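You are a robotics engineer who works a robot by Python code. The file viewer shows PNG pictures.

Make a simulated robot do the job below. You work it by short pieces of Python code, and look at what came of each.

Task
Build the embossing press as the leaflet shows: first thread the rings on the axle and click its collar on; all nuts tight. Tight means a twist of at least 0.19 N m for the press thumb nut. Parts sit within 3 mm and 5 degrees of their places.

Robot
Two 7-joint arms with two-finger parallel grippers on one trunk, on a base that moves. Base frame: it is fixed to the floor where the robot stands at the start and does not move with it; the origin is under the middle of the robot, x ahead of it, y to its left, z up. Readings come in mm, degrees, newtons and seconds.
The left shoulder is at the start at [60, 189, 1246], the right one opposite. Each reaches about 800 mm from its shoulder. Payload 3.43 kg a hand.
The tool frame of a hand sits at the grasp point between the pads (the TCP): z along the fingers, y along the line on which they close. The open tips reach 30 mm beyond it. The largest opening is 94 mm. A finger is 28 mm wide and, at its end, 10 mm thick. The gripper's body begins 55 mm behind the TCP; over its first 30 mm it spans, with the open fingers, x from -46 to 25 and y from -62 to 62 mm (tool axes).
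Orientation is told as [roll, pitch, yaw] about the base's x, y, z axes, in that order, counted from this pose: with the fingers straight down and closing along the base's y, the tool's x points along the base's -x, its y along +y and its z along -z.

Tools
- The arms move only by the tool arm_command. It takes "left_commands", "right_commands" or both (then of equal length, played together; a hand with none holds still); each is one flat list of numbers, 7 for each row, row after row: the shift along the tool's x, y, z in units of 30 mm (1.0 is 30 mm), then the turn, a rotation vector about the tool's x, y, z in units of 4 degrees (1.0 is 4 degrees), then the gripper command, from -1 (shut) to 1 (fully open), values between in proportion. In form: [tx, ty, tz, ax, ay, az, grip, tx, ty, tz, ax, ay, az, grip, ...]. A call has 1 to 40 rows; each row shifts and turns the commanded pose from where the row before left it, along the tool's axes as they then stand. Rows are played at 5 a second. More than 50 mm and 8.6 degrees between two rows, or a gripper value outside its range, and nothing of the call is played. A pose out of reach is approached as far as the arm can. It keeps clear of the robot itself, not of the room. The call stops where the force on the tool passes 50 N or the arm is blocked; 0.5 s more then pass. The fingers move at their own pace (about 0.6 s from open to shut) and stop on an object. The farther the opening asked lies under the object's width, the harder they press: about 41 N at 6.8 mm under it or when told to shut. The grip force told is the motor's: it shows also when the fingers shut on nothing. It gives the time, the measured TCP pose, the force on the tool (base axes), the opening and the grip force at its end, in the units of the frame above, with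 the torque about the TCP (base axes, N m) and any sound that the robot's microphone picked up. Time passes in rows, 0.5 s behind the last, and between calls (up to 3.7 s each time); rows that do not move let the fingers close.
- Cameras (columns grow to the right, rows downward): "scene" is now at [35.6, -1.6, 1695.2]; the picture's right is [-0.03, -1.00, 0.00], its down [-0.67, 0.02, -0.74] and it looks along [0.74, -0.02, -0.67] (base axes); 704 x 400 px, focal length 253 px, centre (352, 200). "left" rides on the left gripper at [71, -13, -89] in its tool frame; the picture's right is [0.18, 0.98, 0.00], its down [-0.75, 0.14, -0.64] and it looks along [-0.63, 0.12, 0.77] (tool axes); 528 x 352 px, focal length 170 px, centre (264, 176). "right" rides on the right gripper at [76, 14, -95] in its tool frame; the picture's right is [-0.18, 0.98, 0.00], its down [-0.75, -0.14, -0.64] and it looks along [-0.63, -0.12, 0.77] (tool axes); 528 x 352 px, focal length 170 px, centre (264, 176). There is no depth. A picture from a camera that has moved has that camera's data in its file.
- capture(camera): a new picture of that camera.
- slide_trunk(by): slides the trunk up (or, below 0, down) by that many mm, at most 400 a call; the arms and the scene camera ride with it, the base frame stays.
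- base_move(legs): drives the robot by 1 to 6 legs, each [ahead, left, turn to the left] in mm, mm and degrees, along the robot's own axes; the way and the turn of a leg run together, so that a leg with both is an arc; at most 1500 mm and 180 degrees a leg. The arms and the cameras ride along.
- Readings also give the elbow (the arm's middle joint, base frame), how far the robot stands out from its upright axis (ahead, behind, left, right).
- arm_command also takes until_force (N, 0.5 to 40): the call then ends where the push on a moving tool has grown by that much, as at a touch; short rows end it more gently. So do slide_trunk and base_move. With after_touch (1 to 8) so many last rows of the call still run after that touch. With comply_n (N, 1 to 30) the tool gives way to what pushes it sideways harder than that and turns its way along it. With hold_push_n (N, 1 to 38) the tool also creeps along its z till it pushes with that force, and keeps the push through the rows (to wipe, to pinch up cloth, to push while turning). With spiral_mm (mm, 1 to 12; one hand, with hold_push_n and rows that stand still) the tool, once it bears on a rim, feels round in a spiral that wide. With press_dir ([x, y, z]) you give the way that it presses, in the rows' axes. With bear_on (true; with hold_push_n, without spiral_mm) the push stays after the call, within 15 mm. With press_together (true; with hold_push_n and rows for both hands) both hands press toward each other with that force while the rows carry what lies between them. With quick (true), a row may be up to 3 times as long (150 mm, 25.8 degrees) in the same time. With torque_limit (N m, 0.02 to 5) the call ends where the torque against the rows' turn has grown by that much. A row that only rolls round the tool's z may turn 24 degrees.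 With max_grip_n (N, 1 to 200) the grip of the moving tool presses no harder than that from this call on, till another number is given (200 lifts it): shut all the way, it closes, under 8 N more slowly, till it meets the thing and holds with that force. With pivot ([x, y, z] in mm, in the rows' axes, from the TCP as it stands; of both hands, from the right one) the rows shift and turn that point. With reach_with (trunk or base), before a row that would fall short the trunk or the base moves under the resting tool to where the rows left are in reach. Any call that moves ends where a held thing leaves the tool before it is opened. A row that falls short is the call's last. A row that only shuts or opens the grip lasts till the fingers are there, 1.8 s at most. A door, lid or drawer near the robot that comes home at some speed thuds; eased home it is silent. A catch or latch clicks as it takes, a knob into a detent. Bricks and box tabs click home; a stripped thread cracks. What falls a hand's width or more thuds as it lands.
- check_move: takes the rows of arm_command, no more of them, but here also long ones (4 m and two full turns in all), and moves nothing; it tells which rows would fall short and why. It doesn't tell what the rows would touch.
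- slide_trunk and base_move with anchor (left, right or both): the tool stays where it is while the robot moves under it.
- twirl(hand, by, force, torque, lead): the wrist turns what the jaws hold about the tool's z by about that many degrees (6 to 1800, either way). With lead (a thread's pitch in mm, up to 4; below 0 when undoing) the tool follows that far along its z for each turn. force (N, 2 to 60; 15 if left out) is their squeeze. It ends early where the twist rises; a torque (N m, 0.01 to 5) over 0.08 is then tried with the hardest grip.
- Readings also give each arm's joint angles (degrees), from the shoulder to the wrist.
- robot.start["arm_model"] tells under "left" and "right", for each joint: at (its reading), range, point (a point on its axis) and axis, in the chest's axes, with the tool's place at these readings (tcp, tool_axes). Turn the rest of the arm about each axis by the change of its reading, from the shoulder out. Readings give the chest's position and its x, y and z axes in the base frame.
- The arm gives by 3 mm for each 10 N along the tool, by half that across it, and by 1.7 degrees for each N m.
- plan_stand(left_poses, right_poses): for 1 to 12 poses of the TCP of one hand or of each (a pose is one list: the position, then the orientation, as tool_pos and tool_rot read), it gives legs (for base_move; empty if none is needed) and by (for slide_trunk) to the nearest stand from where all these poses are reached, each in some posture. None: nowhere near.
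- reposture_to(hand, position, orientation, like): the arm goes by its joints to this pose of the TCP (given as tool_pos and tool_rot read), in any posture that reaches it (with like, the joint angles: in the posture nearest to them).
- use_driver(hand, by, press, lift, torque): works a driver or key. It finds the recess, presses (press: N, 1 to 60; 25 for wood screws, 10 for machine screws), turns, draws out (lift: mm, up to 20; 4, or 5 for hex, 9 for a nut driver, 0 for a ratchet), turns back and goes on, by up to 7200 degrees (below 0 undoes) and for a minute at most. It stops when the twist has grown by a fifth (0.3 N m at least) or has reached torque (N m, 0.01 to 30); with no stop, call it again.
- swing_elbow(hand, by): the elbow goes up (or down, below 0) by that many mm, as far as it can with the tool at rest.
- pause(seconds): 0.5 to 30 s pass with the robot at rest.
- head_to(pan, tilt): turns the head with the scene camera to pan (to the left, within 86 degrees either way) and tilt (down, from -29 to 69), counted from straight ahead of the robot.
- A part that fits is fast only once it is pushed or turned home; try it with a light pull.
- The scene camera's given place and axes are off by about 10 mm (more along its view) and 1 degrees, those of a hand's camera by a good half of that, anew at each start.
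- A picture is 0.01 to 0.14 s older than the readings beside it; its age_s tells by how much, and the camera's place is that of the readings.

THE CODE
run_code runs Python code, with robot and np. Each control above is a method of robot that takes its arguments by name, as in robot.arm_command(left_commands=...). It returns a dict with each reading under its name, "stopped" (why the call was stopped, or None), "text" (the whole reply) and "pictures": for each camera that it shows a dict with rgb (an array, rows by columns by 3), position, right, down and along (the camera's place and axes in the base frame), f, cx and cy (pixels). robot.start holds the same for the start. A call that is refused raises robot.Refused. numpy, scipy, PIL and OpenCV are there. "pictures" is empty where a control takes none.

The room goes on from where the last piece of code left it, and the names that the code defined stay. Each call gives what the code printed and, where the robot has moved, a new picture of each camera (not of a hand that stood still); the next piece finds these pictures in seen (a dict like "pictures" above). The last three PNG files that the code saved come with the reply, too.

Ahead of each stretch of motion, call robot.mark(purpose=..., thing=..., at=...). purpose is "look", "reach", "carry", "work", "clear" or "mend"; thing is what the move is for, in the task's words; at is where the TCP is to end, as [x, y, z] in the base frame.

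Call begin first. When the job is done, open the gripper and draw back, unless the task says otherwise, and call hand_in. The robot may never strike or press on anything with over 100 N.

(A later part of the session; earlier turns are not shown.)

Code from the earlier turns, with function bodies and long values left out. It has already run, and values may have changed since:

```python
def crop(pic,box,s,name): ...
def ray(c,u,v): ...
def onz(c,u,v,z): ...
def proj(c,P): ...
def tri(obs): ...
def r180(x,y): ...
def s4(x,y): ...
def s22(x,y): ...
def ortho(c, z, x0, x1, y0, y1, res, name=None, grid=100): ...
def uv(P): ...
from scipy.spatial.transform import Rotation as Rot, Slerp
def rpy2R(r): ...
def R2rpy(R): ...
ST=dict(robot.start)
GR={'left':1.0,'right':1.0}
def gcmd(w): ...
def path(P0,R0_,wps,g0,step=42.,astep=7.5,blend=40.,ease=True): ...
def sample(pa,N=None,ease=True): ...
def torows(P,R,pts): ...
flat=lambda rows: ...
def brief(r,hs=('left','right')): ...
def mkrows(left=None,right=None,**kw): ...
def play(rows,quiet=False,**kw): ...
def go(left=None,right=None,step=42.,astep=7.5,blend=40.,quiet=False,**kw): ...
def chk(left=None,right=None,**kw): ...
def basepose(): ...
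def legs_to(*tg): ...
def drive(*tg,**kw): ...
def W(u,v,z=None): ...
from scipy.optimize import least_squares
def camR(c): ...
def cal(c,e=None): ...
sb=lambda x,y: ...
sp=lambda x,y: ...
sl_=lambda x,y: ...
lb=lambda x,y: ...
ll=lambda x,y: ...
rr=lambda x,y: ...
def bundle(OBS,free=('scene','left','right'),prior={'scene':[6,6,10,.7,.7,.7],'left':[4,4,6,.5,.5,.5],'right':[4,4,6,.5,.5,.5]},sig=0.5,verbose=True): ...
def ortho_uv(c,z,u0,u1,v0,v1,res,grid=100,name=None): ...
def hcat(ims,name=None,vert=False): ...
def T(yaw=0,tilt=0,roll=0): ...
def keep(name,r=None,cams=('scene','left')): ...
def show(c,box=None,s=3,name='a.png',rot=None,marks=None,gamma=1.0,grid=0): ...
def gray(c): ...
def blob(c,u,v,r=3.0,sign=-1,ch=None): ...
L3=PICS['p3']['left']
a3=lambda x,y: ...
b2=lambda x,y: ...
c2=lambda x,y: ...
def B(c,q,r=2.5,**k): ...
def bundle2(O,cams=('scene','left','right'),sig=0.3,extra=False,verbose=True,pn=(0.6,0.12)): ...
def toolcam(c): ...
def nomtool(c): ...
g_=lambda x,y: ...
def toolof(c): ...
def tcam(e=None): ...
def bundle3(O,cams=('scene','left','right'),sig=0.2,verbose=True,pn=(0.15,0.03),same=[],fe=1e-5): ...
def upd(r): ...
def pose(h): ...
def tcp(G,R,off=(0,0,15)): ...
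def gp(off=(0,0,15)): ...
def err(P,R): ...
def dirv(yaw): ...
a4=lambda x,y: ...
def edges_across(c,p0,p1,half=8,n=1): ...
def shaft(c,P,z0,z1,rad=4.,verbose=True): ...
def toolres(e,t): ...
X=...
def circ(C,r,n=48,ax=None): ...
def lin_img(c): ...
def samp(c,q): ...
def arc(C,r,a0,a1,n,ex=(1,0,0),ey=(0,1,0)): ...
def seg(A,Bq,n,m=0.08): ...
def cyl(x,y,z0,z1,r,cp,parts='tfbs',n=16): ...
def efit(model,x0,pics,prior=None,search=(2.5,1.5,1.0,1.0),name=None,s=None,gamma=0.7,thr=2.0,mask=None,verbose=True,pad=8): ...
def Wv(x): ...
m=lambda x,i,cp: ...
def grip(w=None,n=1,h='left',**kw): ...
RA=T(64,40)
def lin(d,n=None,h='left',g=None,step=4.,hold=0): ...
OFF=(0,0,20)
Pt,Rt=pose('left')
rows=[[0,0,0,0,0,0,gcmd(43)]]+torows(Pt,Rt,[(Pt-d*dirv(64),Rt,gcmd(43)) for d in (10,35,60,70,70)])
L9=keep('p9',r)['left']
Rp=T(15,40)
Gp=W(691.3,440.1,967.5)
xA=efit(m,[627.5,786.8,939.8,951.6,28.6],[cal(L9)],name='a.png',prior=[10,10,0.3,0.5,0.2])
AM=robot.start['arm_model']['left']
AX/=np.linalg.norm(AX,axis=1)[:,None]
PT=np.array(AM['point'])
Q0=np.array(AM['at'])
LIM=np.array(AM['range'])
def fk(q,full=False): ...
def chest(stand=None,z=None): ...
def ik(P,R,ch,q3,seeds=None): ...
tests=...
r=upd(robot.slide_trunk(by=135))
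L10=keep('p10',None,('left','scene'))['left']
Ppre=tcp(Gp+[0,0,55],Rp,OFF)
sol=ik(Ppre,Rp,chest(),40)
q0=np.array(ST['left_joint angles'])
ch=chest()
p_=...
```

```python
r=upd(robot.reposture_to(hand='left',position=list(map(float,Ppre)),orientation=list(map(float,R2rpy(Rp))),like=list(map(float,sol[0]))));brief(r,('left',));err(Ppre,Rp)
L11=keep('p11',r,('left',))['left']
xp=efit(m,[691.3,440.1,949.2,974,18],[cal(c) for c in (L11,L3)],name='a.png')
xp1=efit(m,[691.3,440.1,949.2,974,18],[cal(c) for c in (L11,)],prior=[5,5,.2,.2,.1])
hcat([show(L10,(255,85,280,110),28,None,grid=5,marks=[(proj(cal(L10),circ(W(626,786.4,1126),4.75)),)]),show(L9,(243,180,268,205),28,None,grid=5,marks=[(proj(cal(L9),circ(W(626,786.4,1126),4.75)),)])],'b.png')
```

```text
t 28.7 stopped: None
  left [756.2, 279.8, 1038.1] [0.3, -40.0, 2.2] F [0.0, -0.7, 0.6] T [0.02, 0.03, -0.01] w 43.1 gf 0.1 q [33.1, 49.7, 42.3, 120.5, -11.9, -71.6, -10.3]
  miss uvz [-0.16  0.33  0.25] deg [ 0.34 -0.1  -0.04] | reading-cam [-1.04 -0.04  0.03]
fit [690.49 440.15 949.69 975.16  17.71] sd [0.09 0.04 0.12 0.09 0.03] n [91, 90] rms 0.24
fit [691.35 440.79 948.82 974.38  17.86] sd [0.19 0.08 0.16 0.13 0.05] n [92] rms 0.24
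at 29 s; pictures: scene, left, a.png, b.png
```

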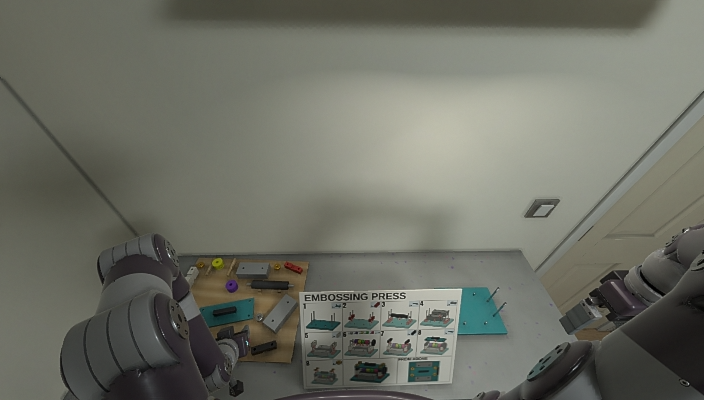

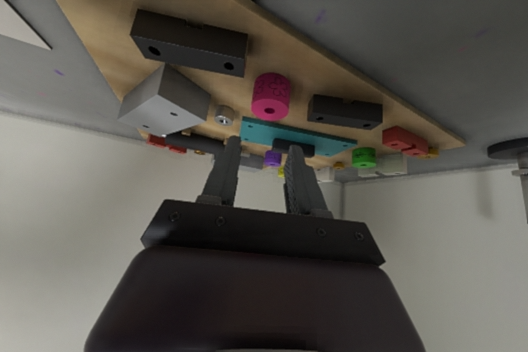

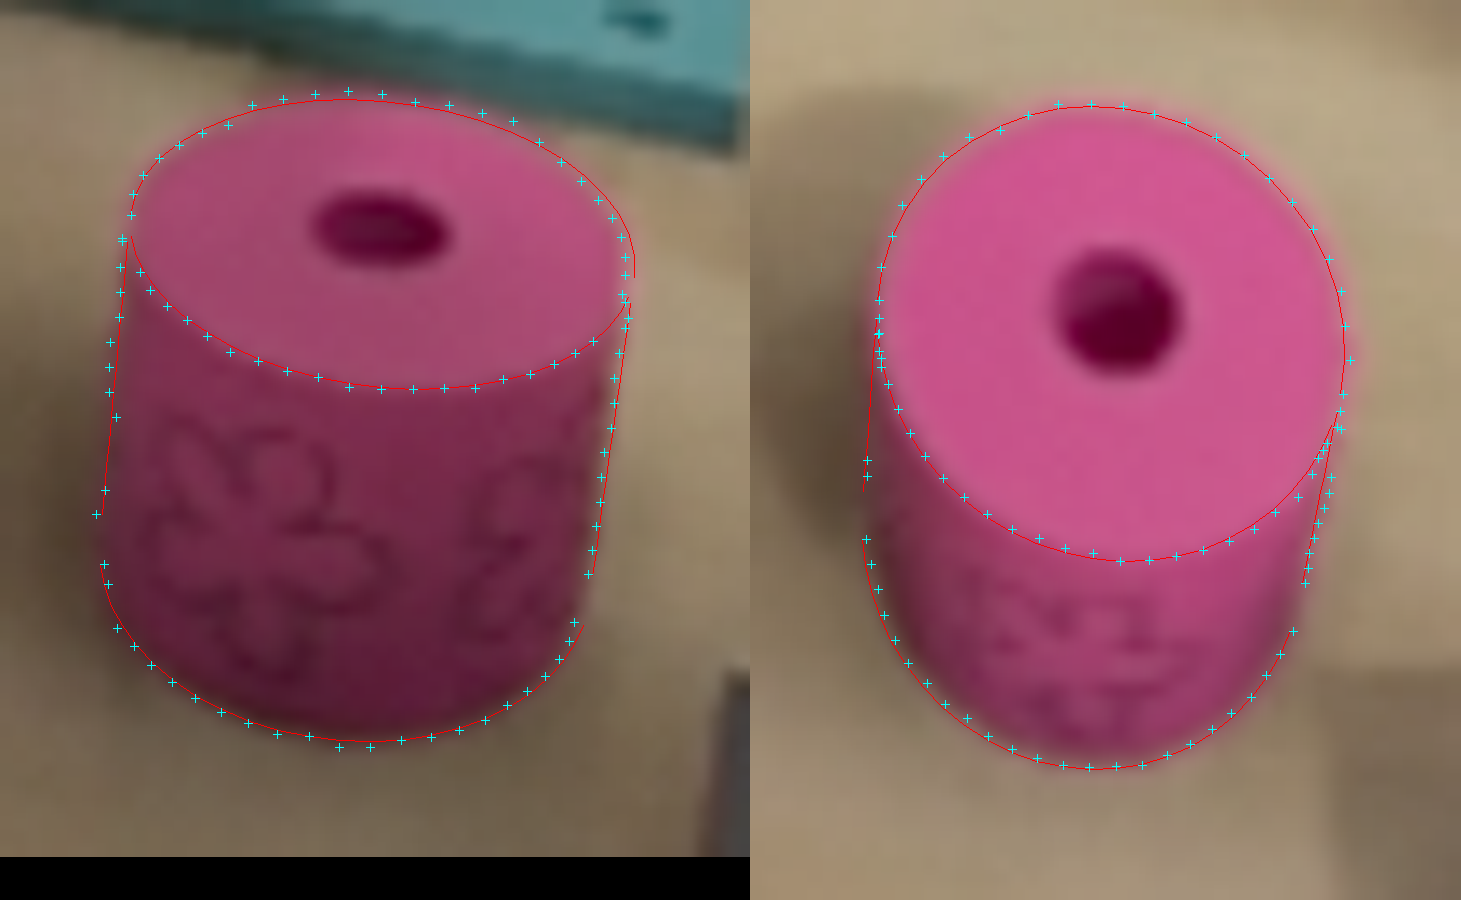

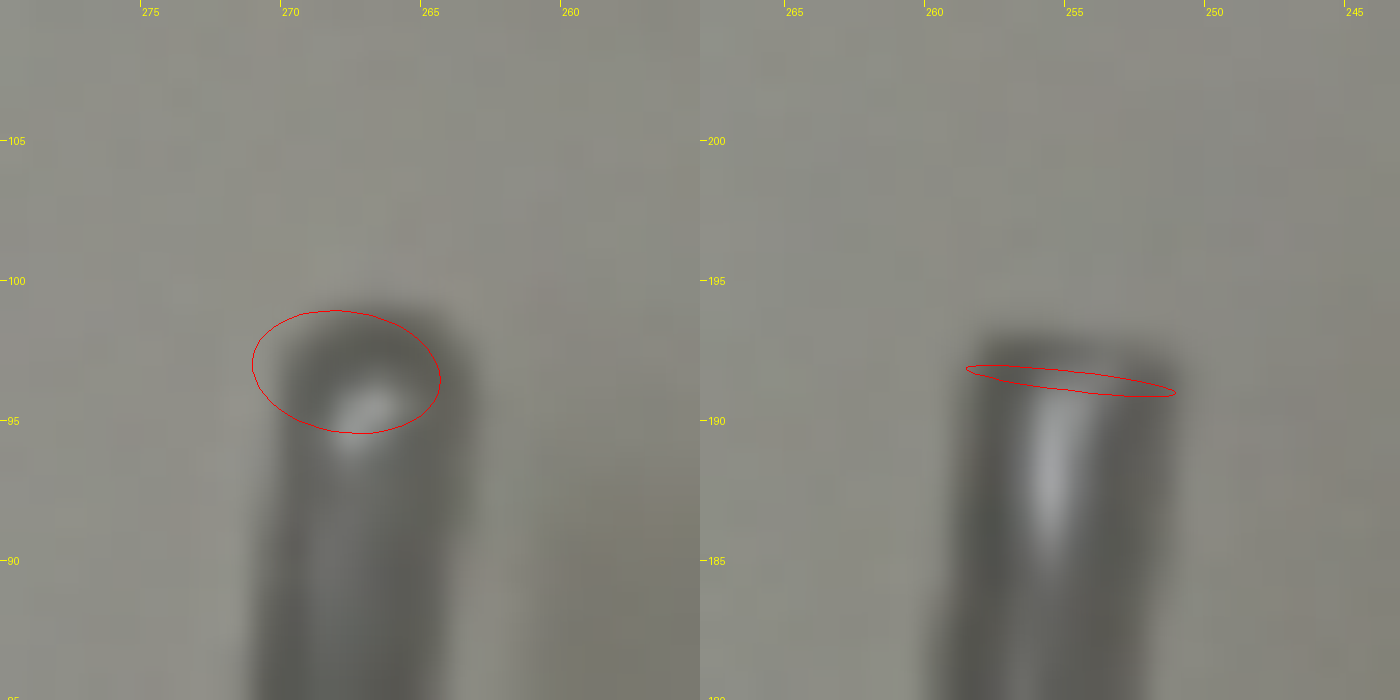

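```python
Gp=W(691.0,440.6,967.5);P=tcp(Gp,Rp,OFF)
rows=mkrows(left=[(P,Rp)],step=22)['left']+[[0,0,0,0,0,0,GR['left']]]
r=play({'left':rows});err(P,Rp)
L12=keep('p12',r,('left',))['left']
x12=efit(m,[691,440.6,949.2,974.5,17.85],[cal(L12)],prior=[5,5,1,1,.05],name='a.png')
show(L12,(200,90,330,200),9,'b.png')
```

```text
t 30.2 stopped: stopped in row 5 (left hand): the force on the tool passed its limit at 56 N (the readings are from after the stop); the commanded pose is now the measured one
  left [761.6, 280.4, 1003.1] [-2.3, -42.6, 4.2] F [1.4, 0.3, 6.3] T [-0.19, -0.1, 0.06] w 43.1 gf 0.4 q [35.8, 57.3, 43.9, 111.9, -15.6, -74.2, -10.0]
  | left joints allow a turn about the tool's z of: [160.0, -180.0]
  | stops so far: 1, the hardest at 56 N
  | stopped in row 5 (left hand): the force on the tool passed its limit at 56 N (the readings are from after the stop); the commanded pose is now the measured one
  miss uvz [ 4.36  1.6  21.52] deg [-1.35 -2.64  0.11] | reading-cam [-0.15 -0.26 -1.25]
fit [690.79 439.49 949.95 974.27  17.86] sd [0.91 0.32 0.58 0.35 0.05] n [49] rms 0.18
at 30 s; hardest force stop 56 N; pictures: scene, left, a.png, b.png
```

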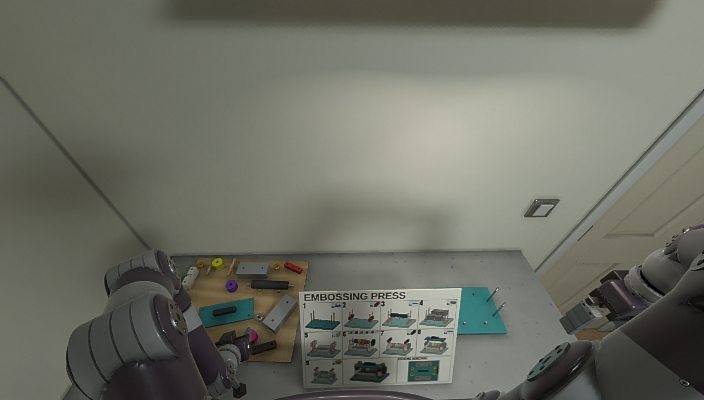

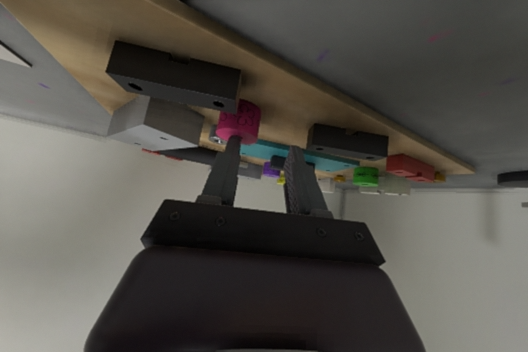

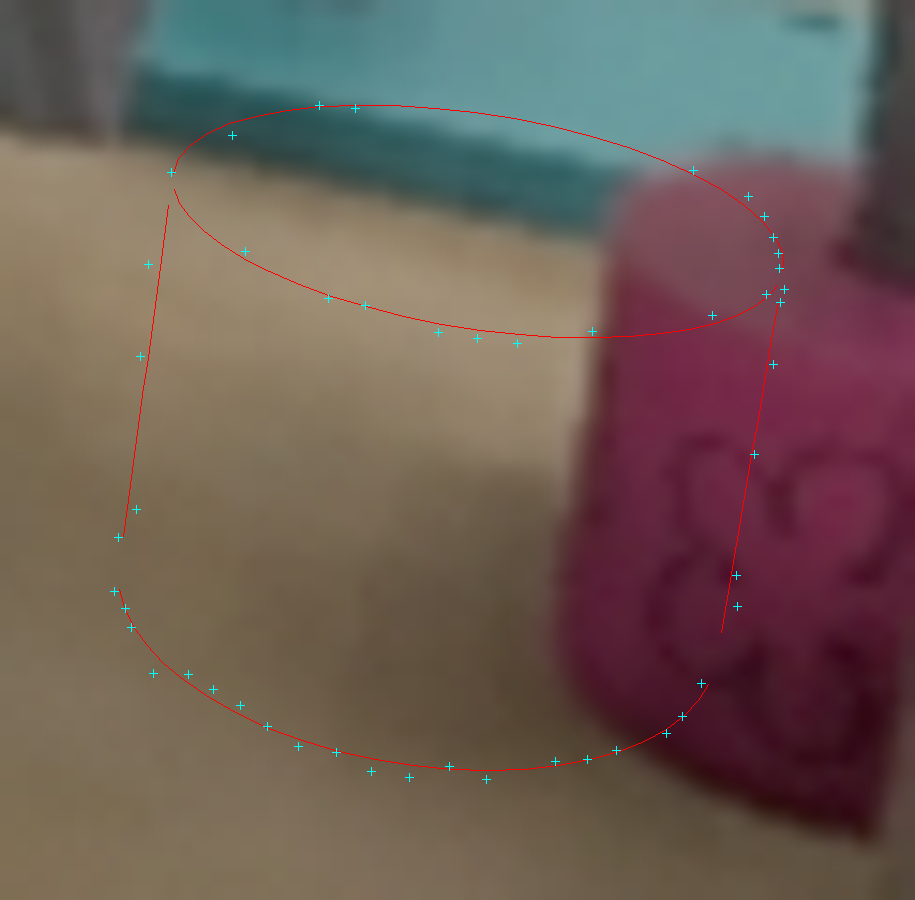

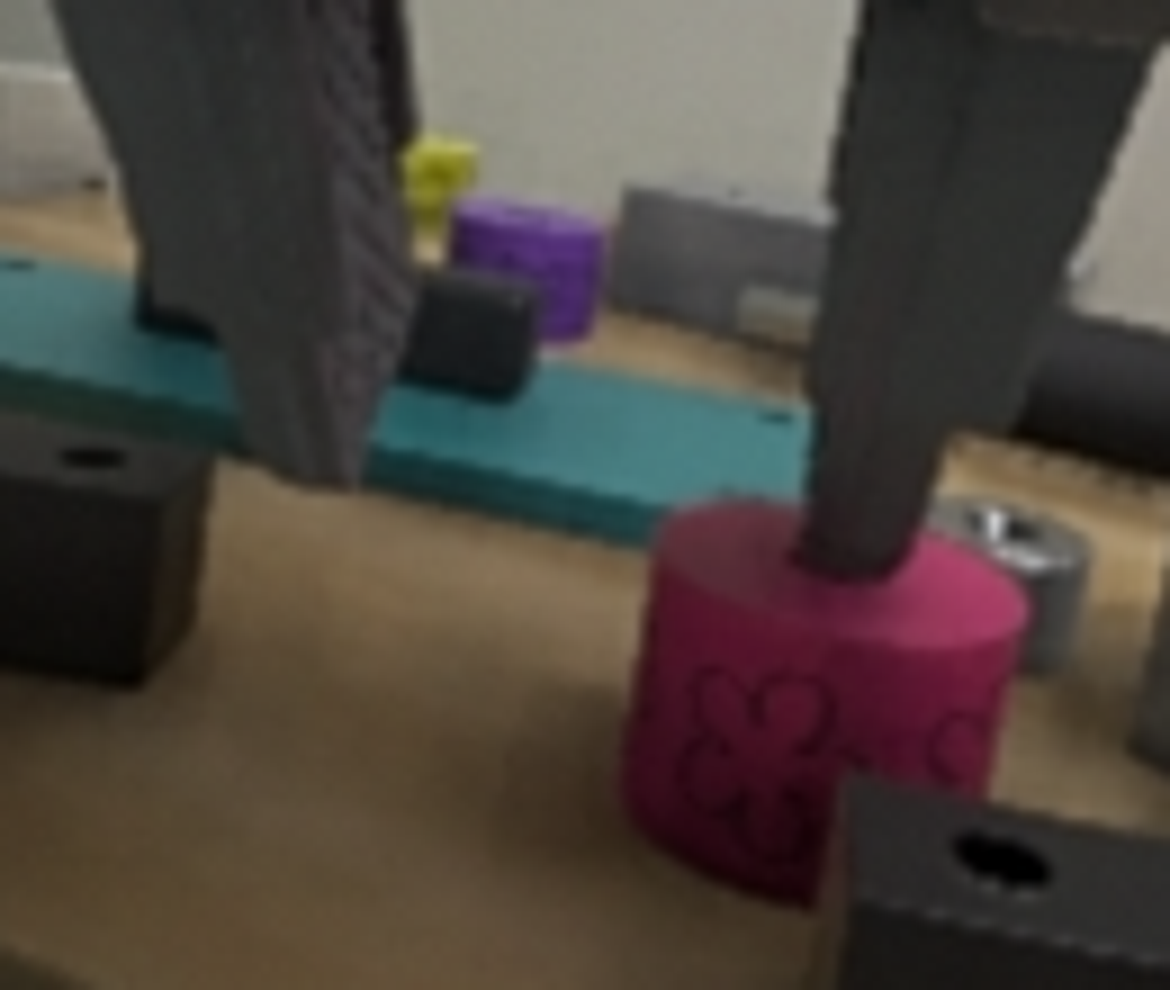

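```python
print(np.array(rows))
print(r['text'])
mk=lambda c:[(proj(cal(c),X[n])[None],) for n in X if n in ('cap1L','cap1R','cap2L','cap2R','pink','collar','plFR','plFL','plBR','g2F','g2B','purple','green','red1L','red1R','nut1')]
hcat([show(c,(90,0,450,180),4.2,None,marks=mk(c)) for c in (L11,L12)],'a.png',vert=True)
for c in (L11,L12):
    P_,R_=toolof(c);print('tips',uv(P_+R_@[13,-26,30]),uv(P_+R_@[13,26,30]))
print(np.array(torows(*toolof(L11),[(P,Rp,0)])))
```

```text
[[ 0.23 -0.    0.27  0.01  0.01 -0.01 -0.09]
 [ 0.41 -0.    0.49  0.02  0.01 -0.02 -0.09]
 [ 0.41  0.    0.49  0.02  0.01 -0.02 -0.09]
 [ 0.14  0.    0.17  0.01  0.   -0.01 -0.09]
 [ 0.    0.    0.    0.    0.    0.   -0.09]]
t: 30.2
left_tool_pos: [761.6, 280.4, 1003.1]
left_tool_rot: [-2.3, -42.6, 4.2]
left_ft_force: [1.4, 0.3, 6.3]
left_wrist_torque: [-0.19, -0.1, 0.06]
left_grip_width: 43.1
left_finger_force: 0.4
left_joint angles: [35.8, 57.3, 43.9, 111.9, -15.6, -74.2, -10.0]
left_elbow: [733.7, 328.7, 1399.0]
right_tool_pos: [493.2, -465.6, 1344.3]
right_tool_rot: [0.1, 0.0, -12.5]
right_ft_force: [-0.4, 0.9, -0.4]
right_wrist_torque: [0.0, 0.01, 0.03]
right_grip_width: 94.2
right_finger_force: 0.0
right_joint angles: [59.0, 12.1, -3.0, 118.1, -0.1, 52.8, -58.9]
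right_elbow: [419.3, -239.6, 1685.9]
left joints allow a turn about the tool's z of: [160.0, -180.0]
trunk travel left (down, up): [-953.0, 37.0]
robot x, y, heading: [375.7, 45.5, -12.4]
stands out: [367.0, 262.0, 425.0, 534.0]
chest position: [372.7, 42.7, 1379.5]
chest axes: [[0.9758, -0.2187, 0.0001], [0.2187, 0.9758, 0.001], [-0.0003, -0.0009, 1.0]]
head pan, tilt: [-1.5, 42.0]
stops so far: 1, the hardest at 56 N
stopped in row 5 (left hand): the force on the tool passed its limit at 56 N (the readings are from after the stop); the commanded pose is now the measured one
tips [ 694.46  414.59 1006.6 ] [ 681.04  464.82 1006.9 ]
tips [700.27 415.81 974.13] [686.75 466.   972.8 ]
[[ 1.19 -0.    1.41  0.06  0.03 -0.06  0.  ]]
at 30 s; pictures: a.png
```

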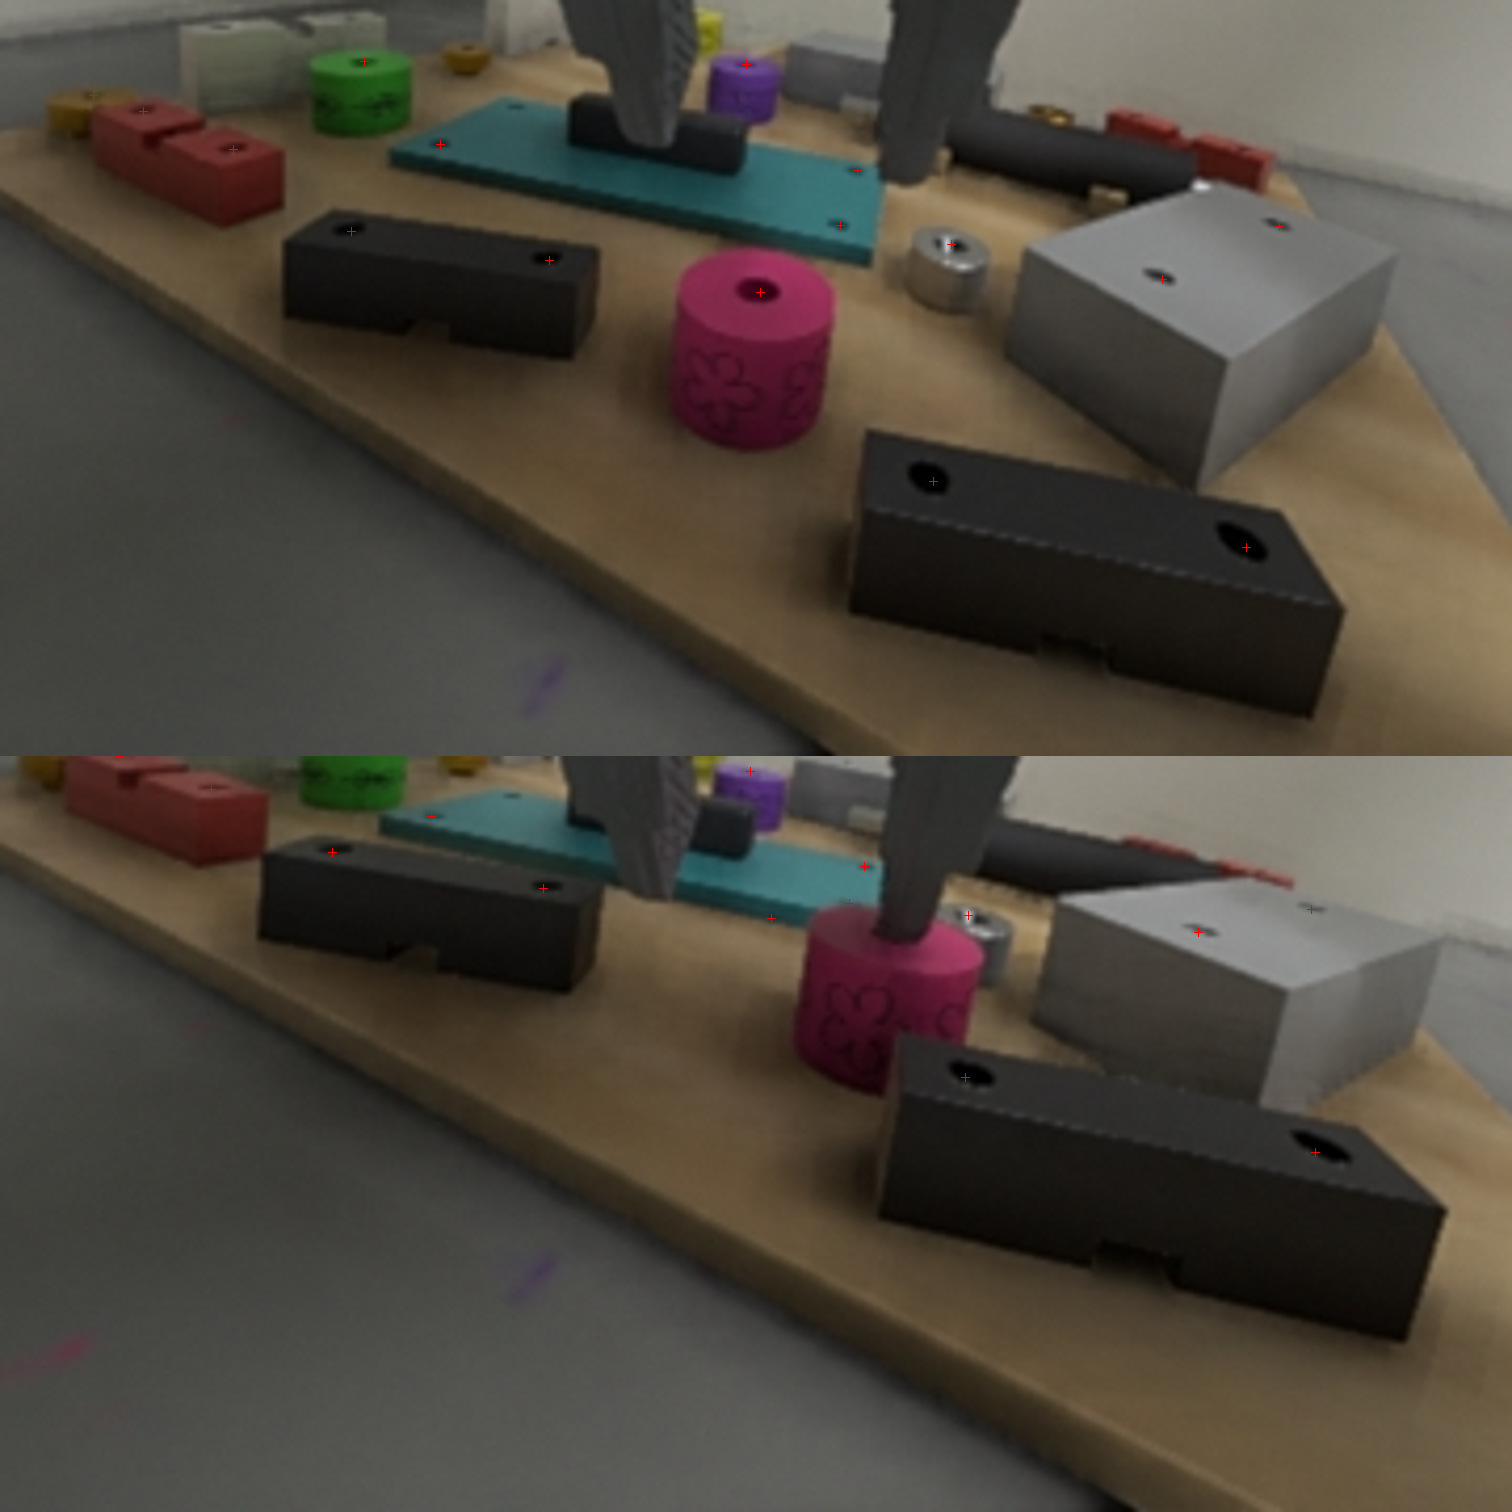

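```python
robot.mark(purpose='mend',thing='pink ring',at=list(tcp(W(700,415,1005),Rp,OFF)))
Pt,Rt=pose('left')
print(robot.check_move(left_commands=flat(lin([0,0,35],2)+lin([0,0,-57],4)))['text'])
pts=[(Pt+[0,0,4],Rt,GR['left']),(Pt+[0,0,10],Rt,GR['left'])]
P=tcp(W(699,416,1003),Rp,OFF)
pts+=sample(path(Pt+[0,0,10],Rt,[(P,Rp,gcmd(50))],GR['left'],step=10,astep=2))
r=play({'left':torows(Pt,Rt,pts+pts[-1:])});err(P,Rp)
L13=keep('p13',r,('left',))['left']
c=cal(L13);q=blob(L13,*proj(c,W(699,416,974.5)),r=7);print(uv(onz(c,*q,974.5)))
g0=uv(onz(c,*q,974.5))
x13=efit(m,[g0[0],g0[1],949.2,974.5,17.85],[c],prior=[5,5,.3,.3,.05],name='a.png')
show(L13,(90,0,450,180),4.2,'b.png',marks=mk(L13))
```

```text
every row is in reach
t 32.0 stopped: None
  left [760.4, 255.6, 1018.6] [0.3, -39.4, 2.4] F [0.7, 0.4, -0.1] T [0.03, -0.01, 0.0] w 49.6 gf 0.0 q [24.3, 52.9, 43.9, 116.6, -5.9, -72.6, -5.4]
  | left joints allow a turn about the tool's z of: [160.0, -170.0]
  | stops so far: 1, the hardest at 56 N
  miss uvz [0.46 1.06 0.27] deg [0.21 0.6  0.18] | reading-cam [0.1  0.37 0.01]
[700.3  416.85 974.5 ]
fit [700.18 416.97 948.96 974.67  17.83] sd [0.28 0.12 0.22 0.16 0.04] n [85] rms 0.22
at 32 s; pictures: scene, left, a.png, b.png
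```

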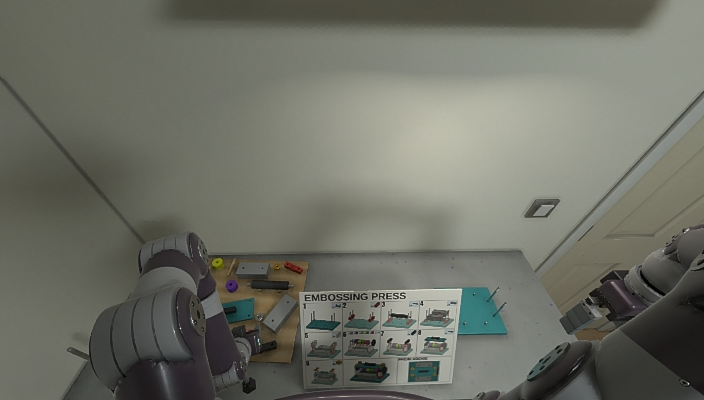

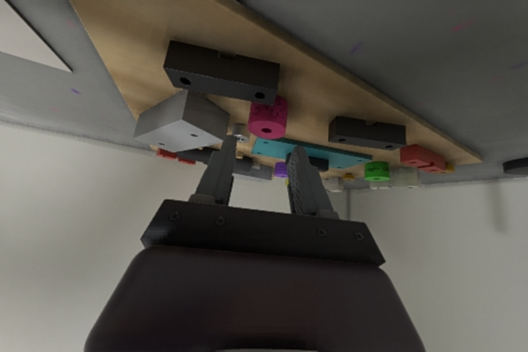

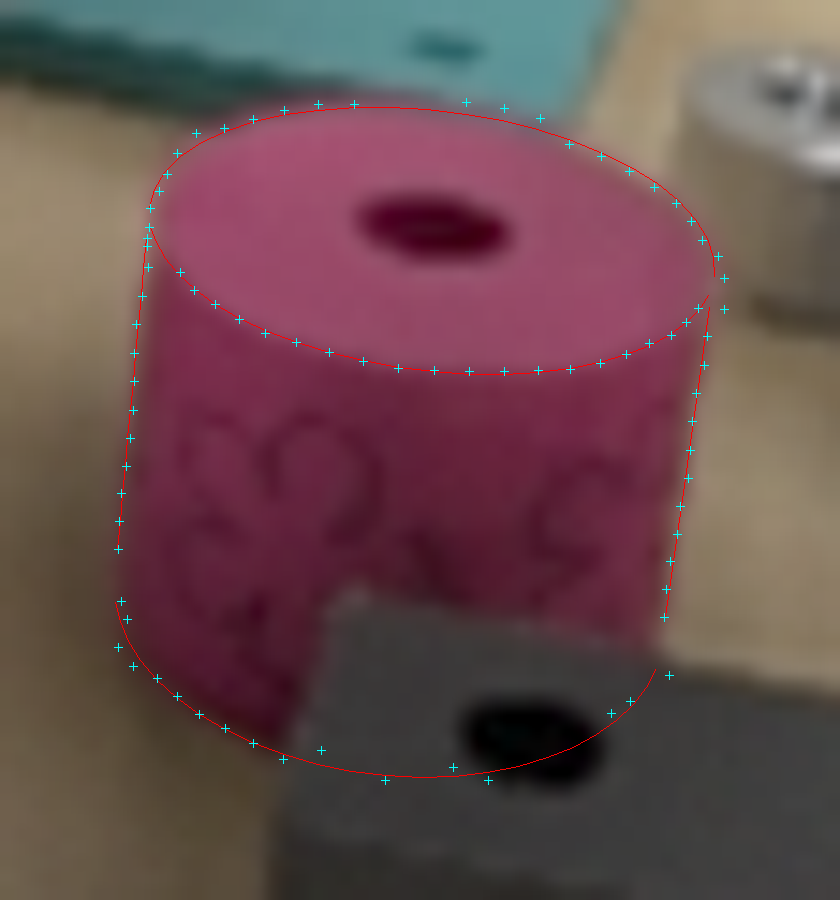

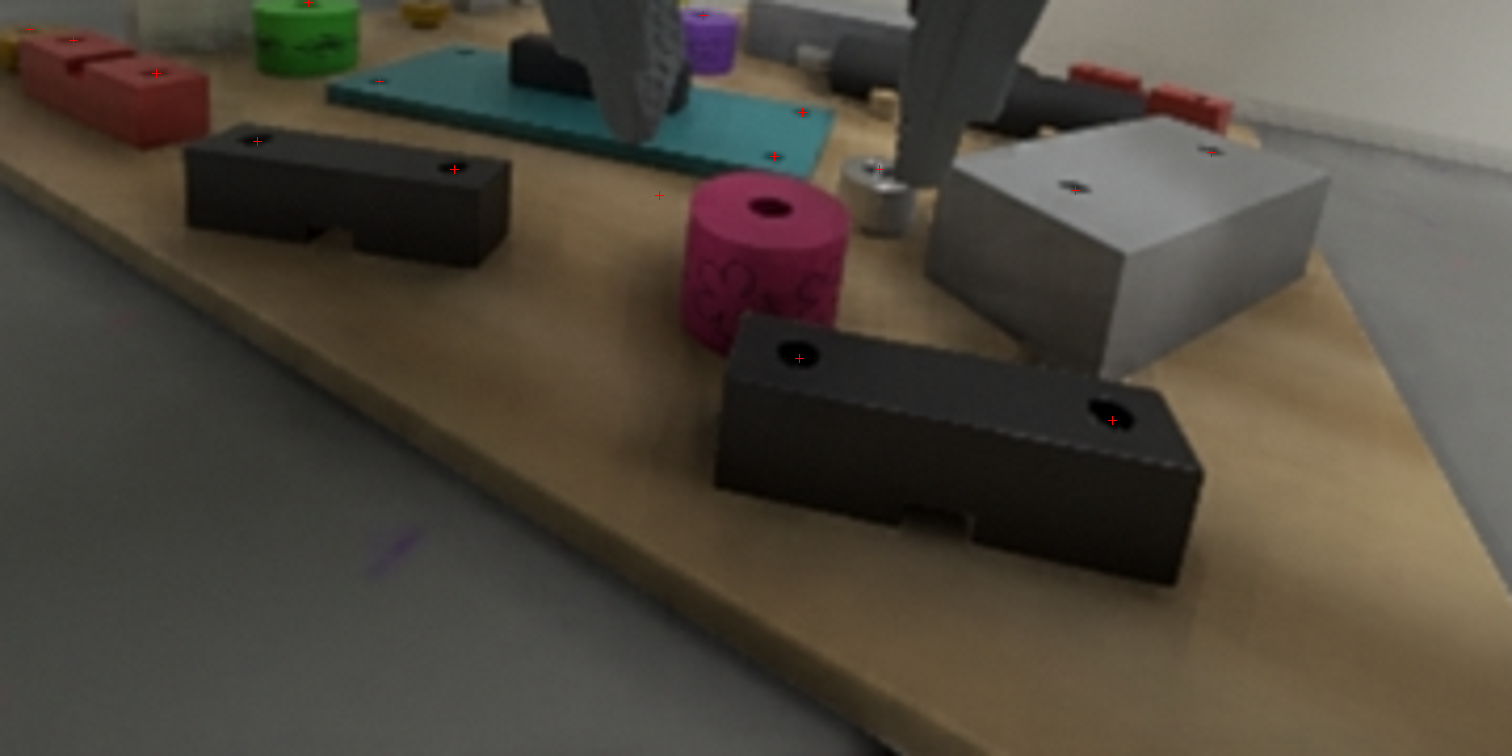

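```python
def slow(P,R,step=5.,hold=1,g=None,astep=2.,**kw):
    Pt,Rt=pose('left');pts=sample(path(Pt,Rt,[(P,R,g)],GR['left'],step=step,astep=astep),ease=False)
    r=play({'left':torows(Pt,Rt,pts+pts[-1:]*hold)},**kw);err(P,R);return r
Gp=W(700.2,417.0,967.5);P=tcp(Gp,Rp,OFF)
robot.mark(purpose='reach',thing='pink ring',at=list(P))
r=slow(P,Rp,until_force=5.0)
L14=keep('p14',r,('left',))['left']
show(L14,(200,90,330,200),9,'b.png')
```

```text
t 34.2 stopped: None
  left [760.0, 254.7, 982.9] [0.1, -39.8, 2.5] F [-0.1, 0.1, -0.3] T [0.02, 0.0, -0.01] w 49.6 gf 0.0 q [24.8, 60.2, 44.8, 109.1, -6.3, -73.7, -5.6]
  | left joints allow a turn about the tool's z of: [160.0, -170.0]
  | stops so far: 1, the hardest at 56 N
  miss uvz [-1.36 -0.06 -0.03] deg [0.19 0.23 0.09] | reading-cam [ 0.32 -0.54  0.11]
at 34 s; pictures: scene, left, b.png
```

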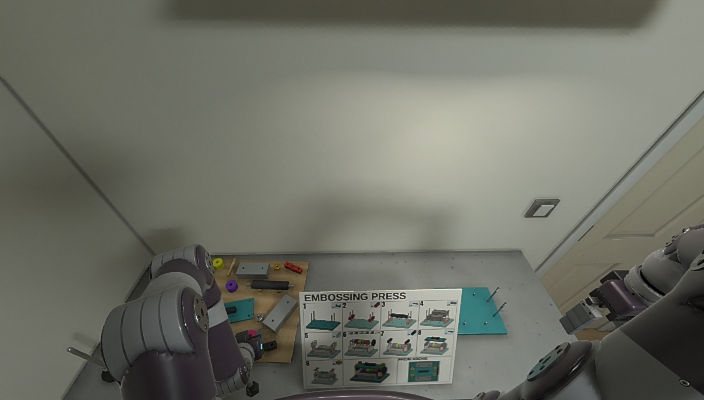

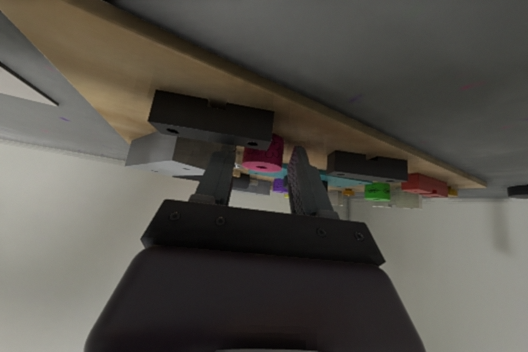

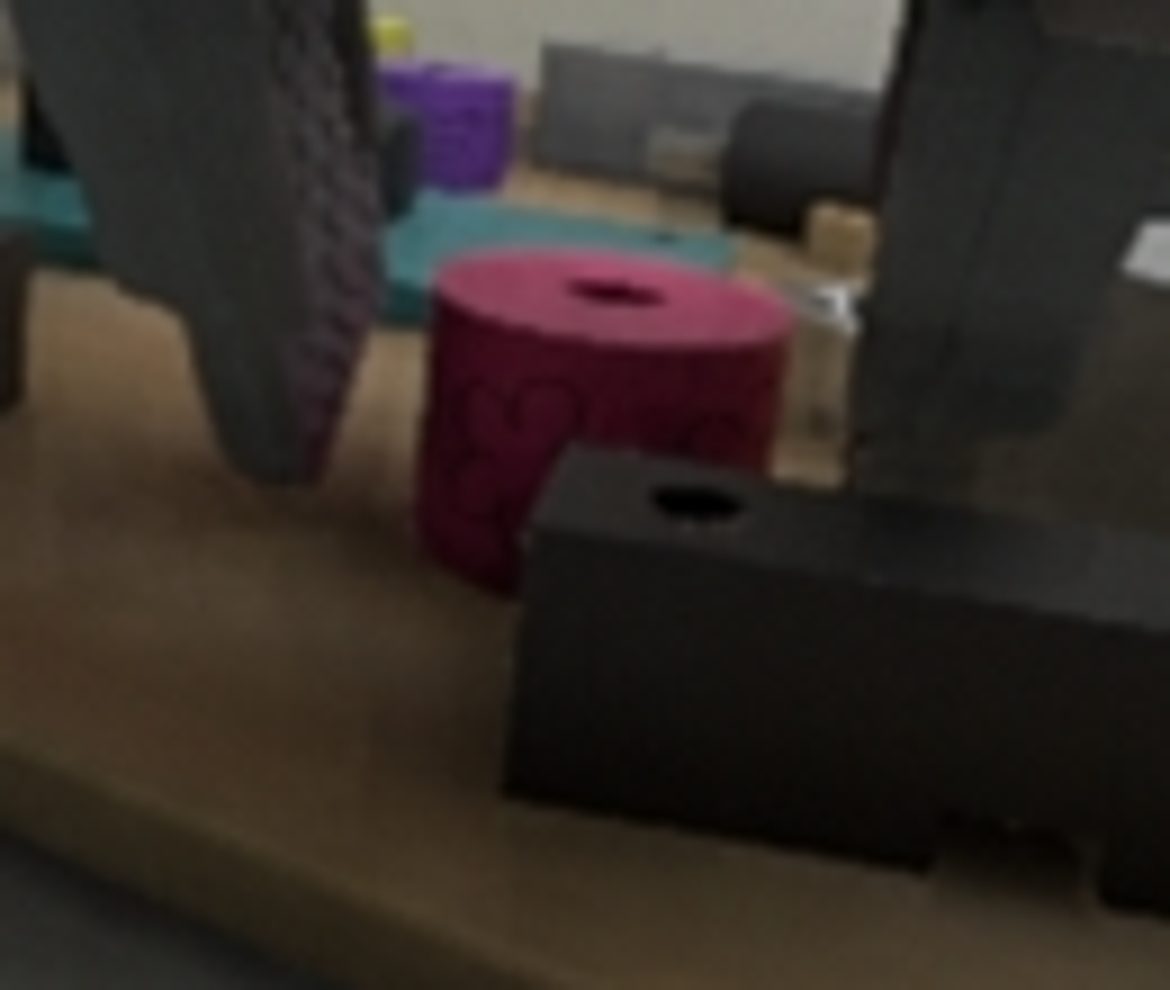

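```python
r=grip()
L15=keep('p15',r,('left',))['left']
x15=efit(m,[700.2,417,949.2,974.5,17.85],[cal(L15)],prior=[2,5,.5,.5,.05])
Pt,Rt=pose('left');print('ring top in tool',Rt.T@(W(700.2,417,974.5)-Pt),Rt.T@(W(x15[0],x15[1],x15[3])-Pt))
AXL=np.array([626.0,786.4]);ZT=1126.5
robot.mark(purpose='carry',thing='pink ring',at=list(tcp(W(*AXL,1003),RA,OFF)))
G1=gp(OFF)
wp=[(tcp(G1+[0,0,70],Rp,OFF),Rp),(tcp(W(660,620,1160),T(35,40),OFF),T(35,40)),(tcp(W(*AXL,1185)-25*dirv(64),RA,OFF),RA)]
pts=[(Pt+[0,0,d],Rt,-1) for d in (6,18,35)]+sample(path(Pt+[0,0,35],Rt,wp,-1,step=36,astep=6.5,blend=50))
rows=torows(Pt,Rt,pts+pts[-1:])
print(robot.check_move(left_commands=flat(rows))['text'],len(rows))
r=play({'left':rows});err(*wp[-1][:2])
L16=keep('p16',r,('left',))['left']
show(L16,(200,0,330,200),5.5,'b.png',marks=[(proj(cal(L16),circ(W(*AXL,ZT),4.75)),)])
```

```text
t 34.7 stopped: None
  left [759.8, 254.5, 983.0] [0.2, -39.9, 2.2] F [-0.8, 0.4, 1.2] T [0.01, -0.06, 0.02] w 33.6 gf 40.2 q [24.9, 60.2, 44.9, 109.1, -6.6, -73.7, -6.0]
  | left joints allow a turn about the tool's z of: [160.0, -170.0]
  | stops so far: 1, the hardest at 56 N
fit [699.95 417.44 948.73 974.35  17.83] sd [0.58 0.27 0.29 0.17 0.05] n [73] rms 0.22
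ring top in tool [-5.13 -0.73 15.08] [-4.94 -0.24 15.11]
every row is in reach 18
t 38.7 stopped: None
  left [756.7, 602.5, 1198.9] [0.1, -40.0, 51.5] F [0.1, 0.3, 0.0] T [0.01, 0.01, -0.02] w 33.4 gf 41.0 q [67.2, 32.1, 14.7, 113.3, -6.0, -20.2, 3.2]
  | left joints allow a turn about the tool's z of: [170.0, -170.0]
  | stops so far: 1, the hardest at 56 N
  miss uvz [-1.13  0.04 -2.23] deg [ 0.01 -0.02  0.02] | reading-cam [-0.01 -0.42  0.8 ]
at 39 s; pictures: scene, left, b.png
```

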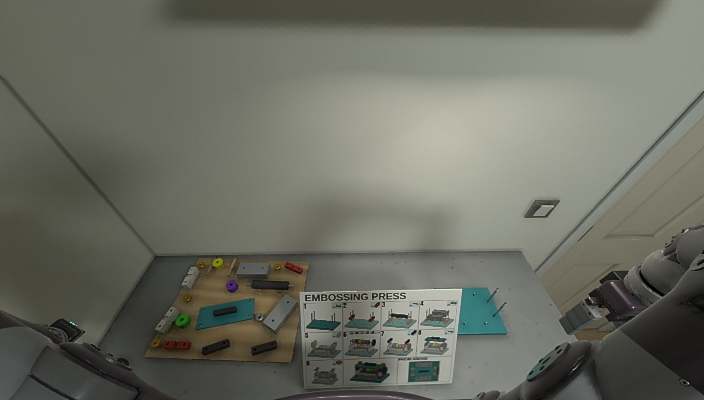

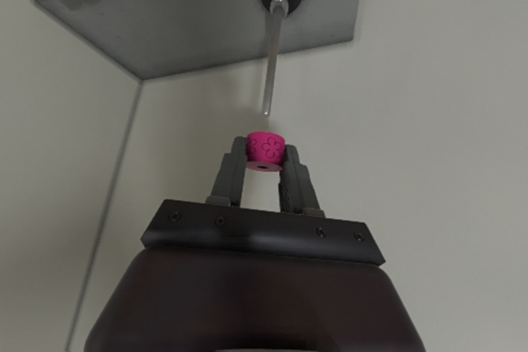

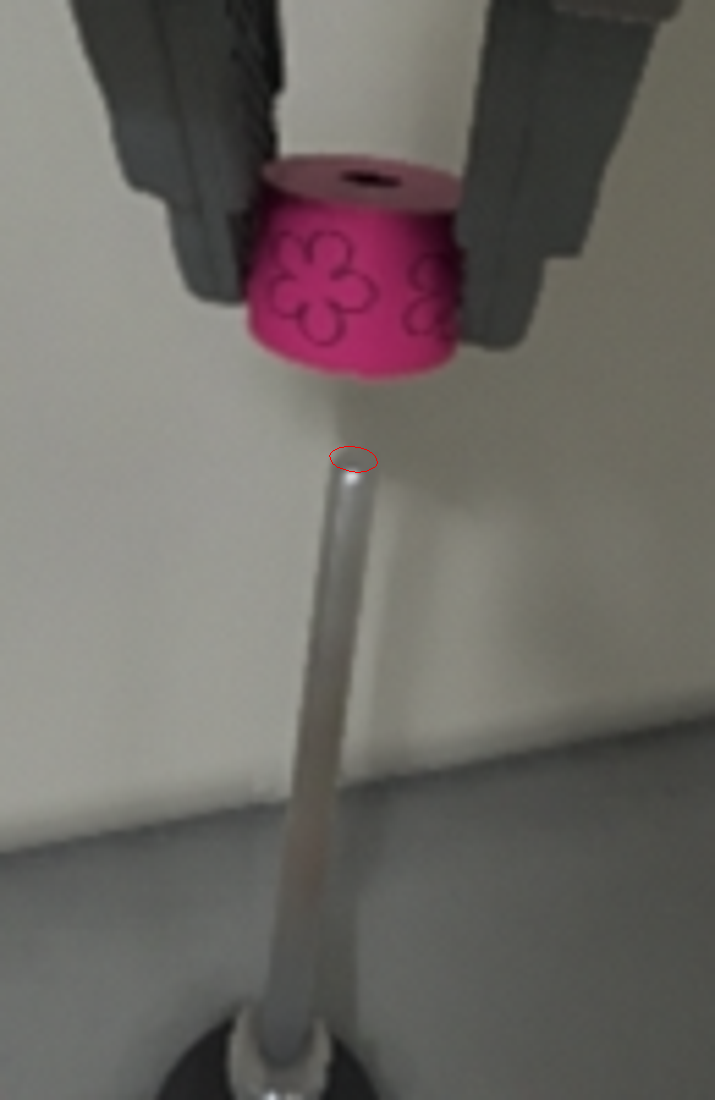

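```python
def gcyl(C0,ax,h,r,cp,parts='tfb',n=20,frac=.9):
    """cylinder from C0 (bottom centre) along ax"""
    ax=np.array(ax,float);ax/=np.linalg.norm(ax);C0=np.array(C0,float);C1=C0+h*ax
    d=cp-C0;ex=d-(d@ax)*ax;L_=np.linalg.norm(ex);ex/=L_;ey=np.cross(ax,ex);hh=np.arccos(min(1,r/L_));out=[]
    if 't' in parts: out.append(arc(C1,r,np.pi-(np.pi-hh)*frac,np.pi+(np.pi-hh)*frac,n,ex,ey))
    if 'f' in parts: out.append(arc(C1,r,-hh*frac,hh*frac,n,ex,ey))
    if 'b' in parts: out.append(arc(C0,r,-hh*frac,hh*frac,n,ex,ey))
    for s_,k in ((-1,'l'),(1,'r')):
        if 's' in parts or k in parts:
            o=r*(np.cos(hh)*ex+s_*np.sin(hh)*ey);out.append(seg(C0+o,C1+o,n//2))
    return out
def ringm(x,i,cp):
    C=W(x[0],x[1],x[2]);ax=np.array([*W(x[3],x[4])*np.pi/180,1]);h=x[5]
    return gcyl(C,ax,h,x[6],cp,'tfb',24,.8)+gcyl(C,ax,h,x[7],cp,'tf',8,.95)
Pt,Rt=pose('left');b0=uv(Pt+Rt@np.array([-5.05,0,15.1])-[0,0,25.3]);print(b0)
xr=efit(ringm,[*b0,0,0,25.3,17.85,5],[cal(L16)],prior=[3,3,3,1.5,1.5,.3,.08,1],name='a.png')
ZTAB=939.8
def axm(x,i,cp):
    x_,y_=Wv(x)
    return cyl(x_,y_,ZTAB+x[2],ZTAB+x[2]+11.8,28.7,cp,'tbs',24)+cyl(x_,y_,1000,x[3],4.75,cp,'s',40)+cyl(x_,y_,1000,x[3],4.75,cp,'t',6)+cyl(x_,y_,x[4],x[5],x[6],cp,'tfbs',10)
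xa=efit(axm,[626,786.4,0,1127,977,987,10.5],[cal(L9)],prior=[3,3,.2,3,3,3,1],name='b.png',s=5,gamma=.6)
for c in (L10,L16): efit(axm,xa,[cal(c)],prior=[3,3,.1,.1,.1,.1,.05],name='c.png',s=7,gamma=.6)
```

```text
[ 614.22  764.62 1164.48]
fit [ 614.4   764.28 1164.24   -0.19    0.28   25.5    17.83    4.83] sd [0.34 0.9  0.42 0.21 0.19 0.21 0.08 0.11] n [83] rms 0.15
fit [ 625.9   786.32    0.11 1127.52  976.42  987.43   10.59] sd [0.08 0.17 0.18 0.19 0.29 0.29 0.18] n [150] rms 0.19
fit [ 627.18  784.75    0.19 1127.47  976.39  987.43   10.65] sd [0.08 0.14 0.1  0.1  0.1  0.1  0.05] n [90] rms 0.22
fit [ 625.65  784.53    0.17 1127.5   976.41  987.42   10.66] sd [0.07 0.15 0.1  0.1  0.1  0.1  0.05] n [78] rms 0.24
at 39 s; pictures: a.png, b.png, c.png
```

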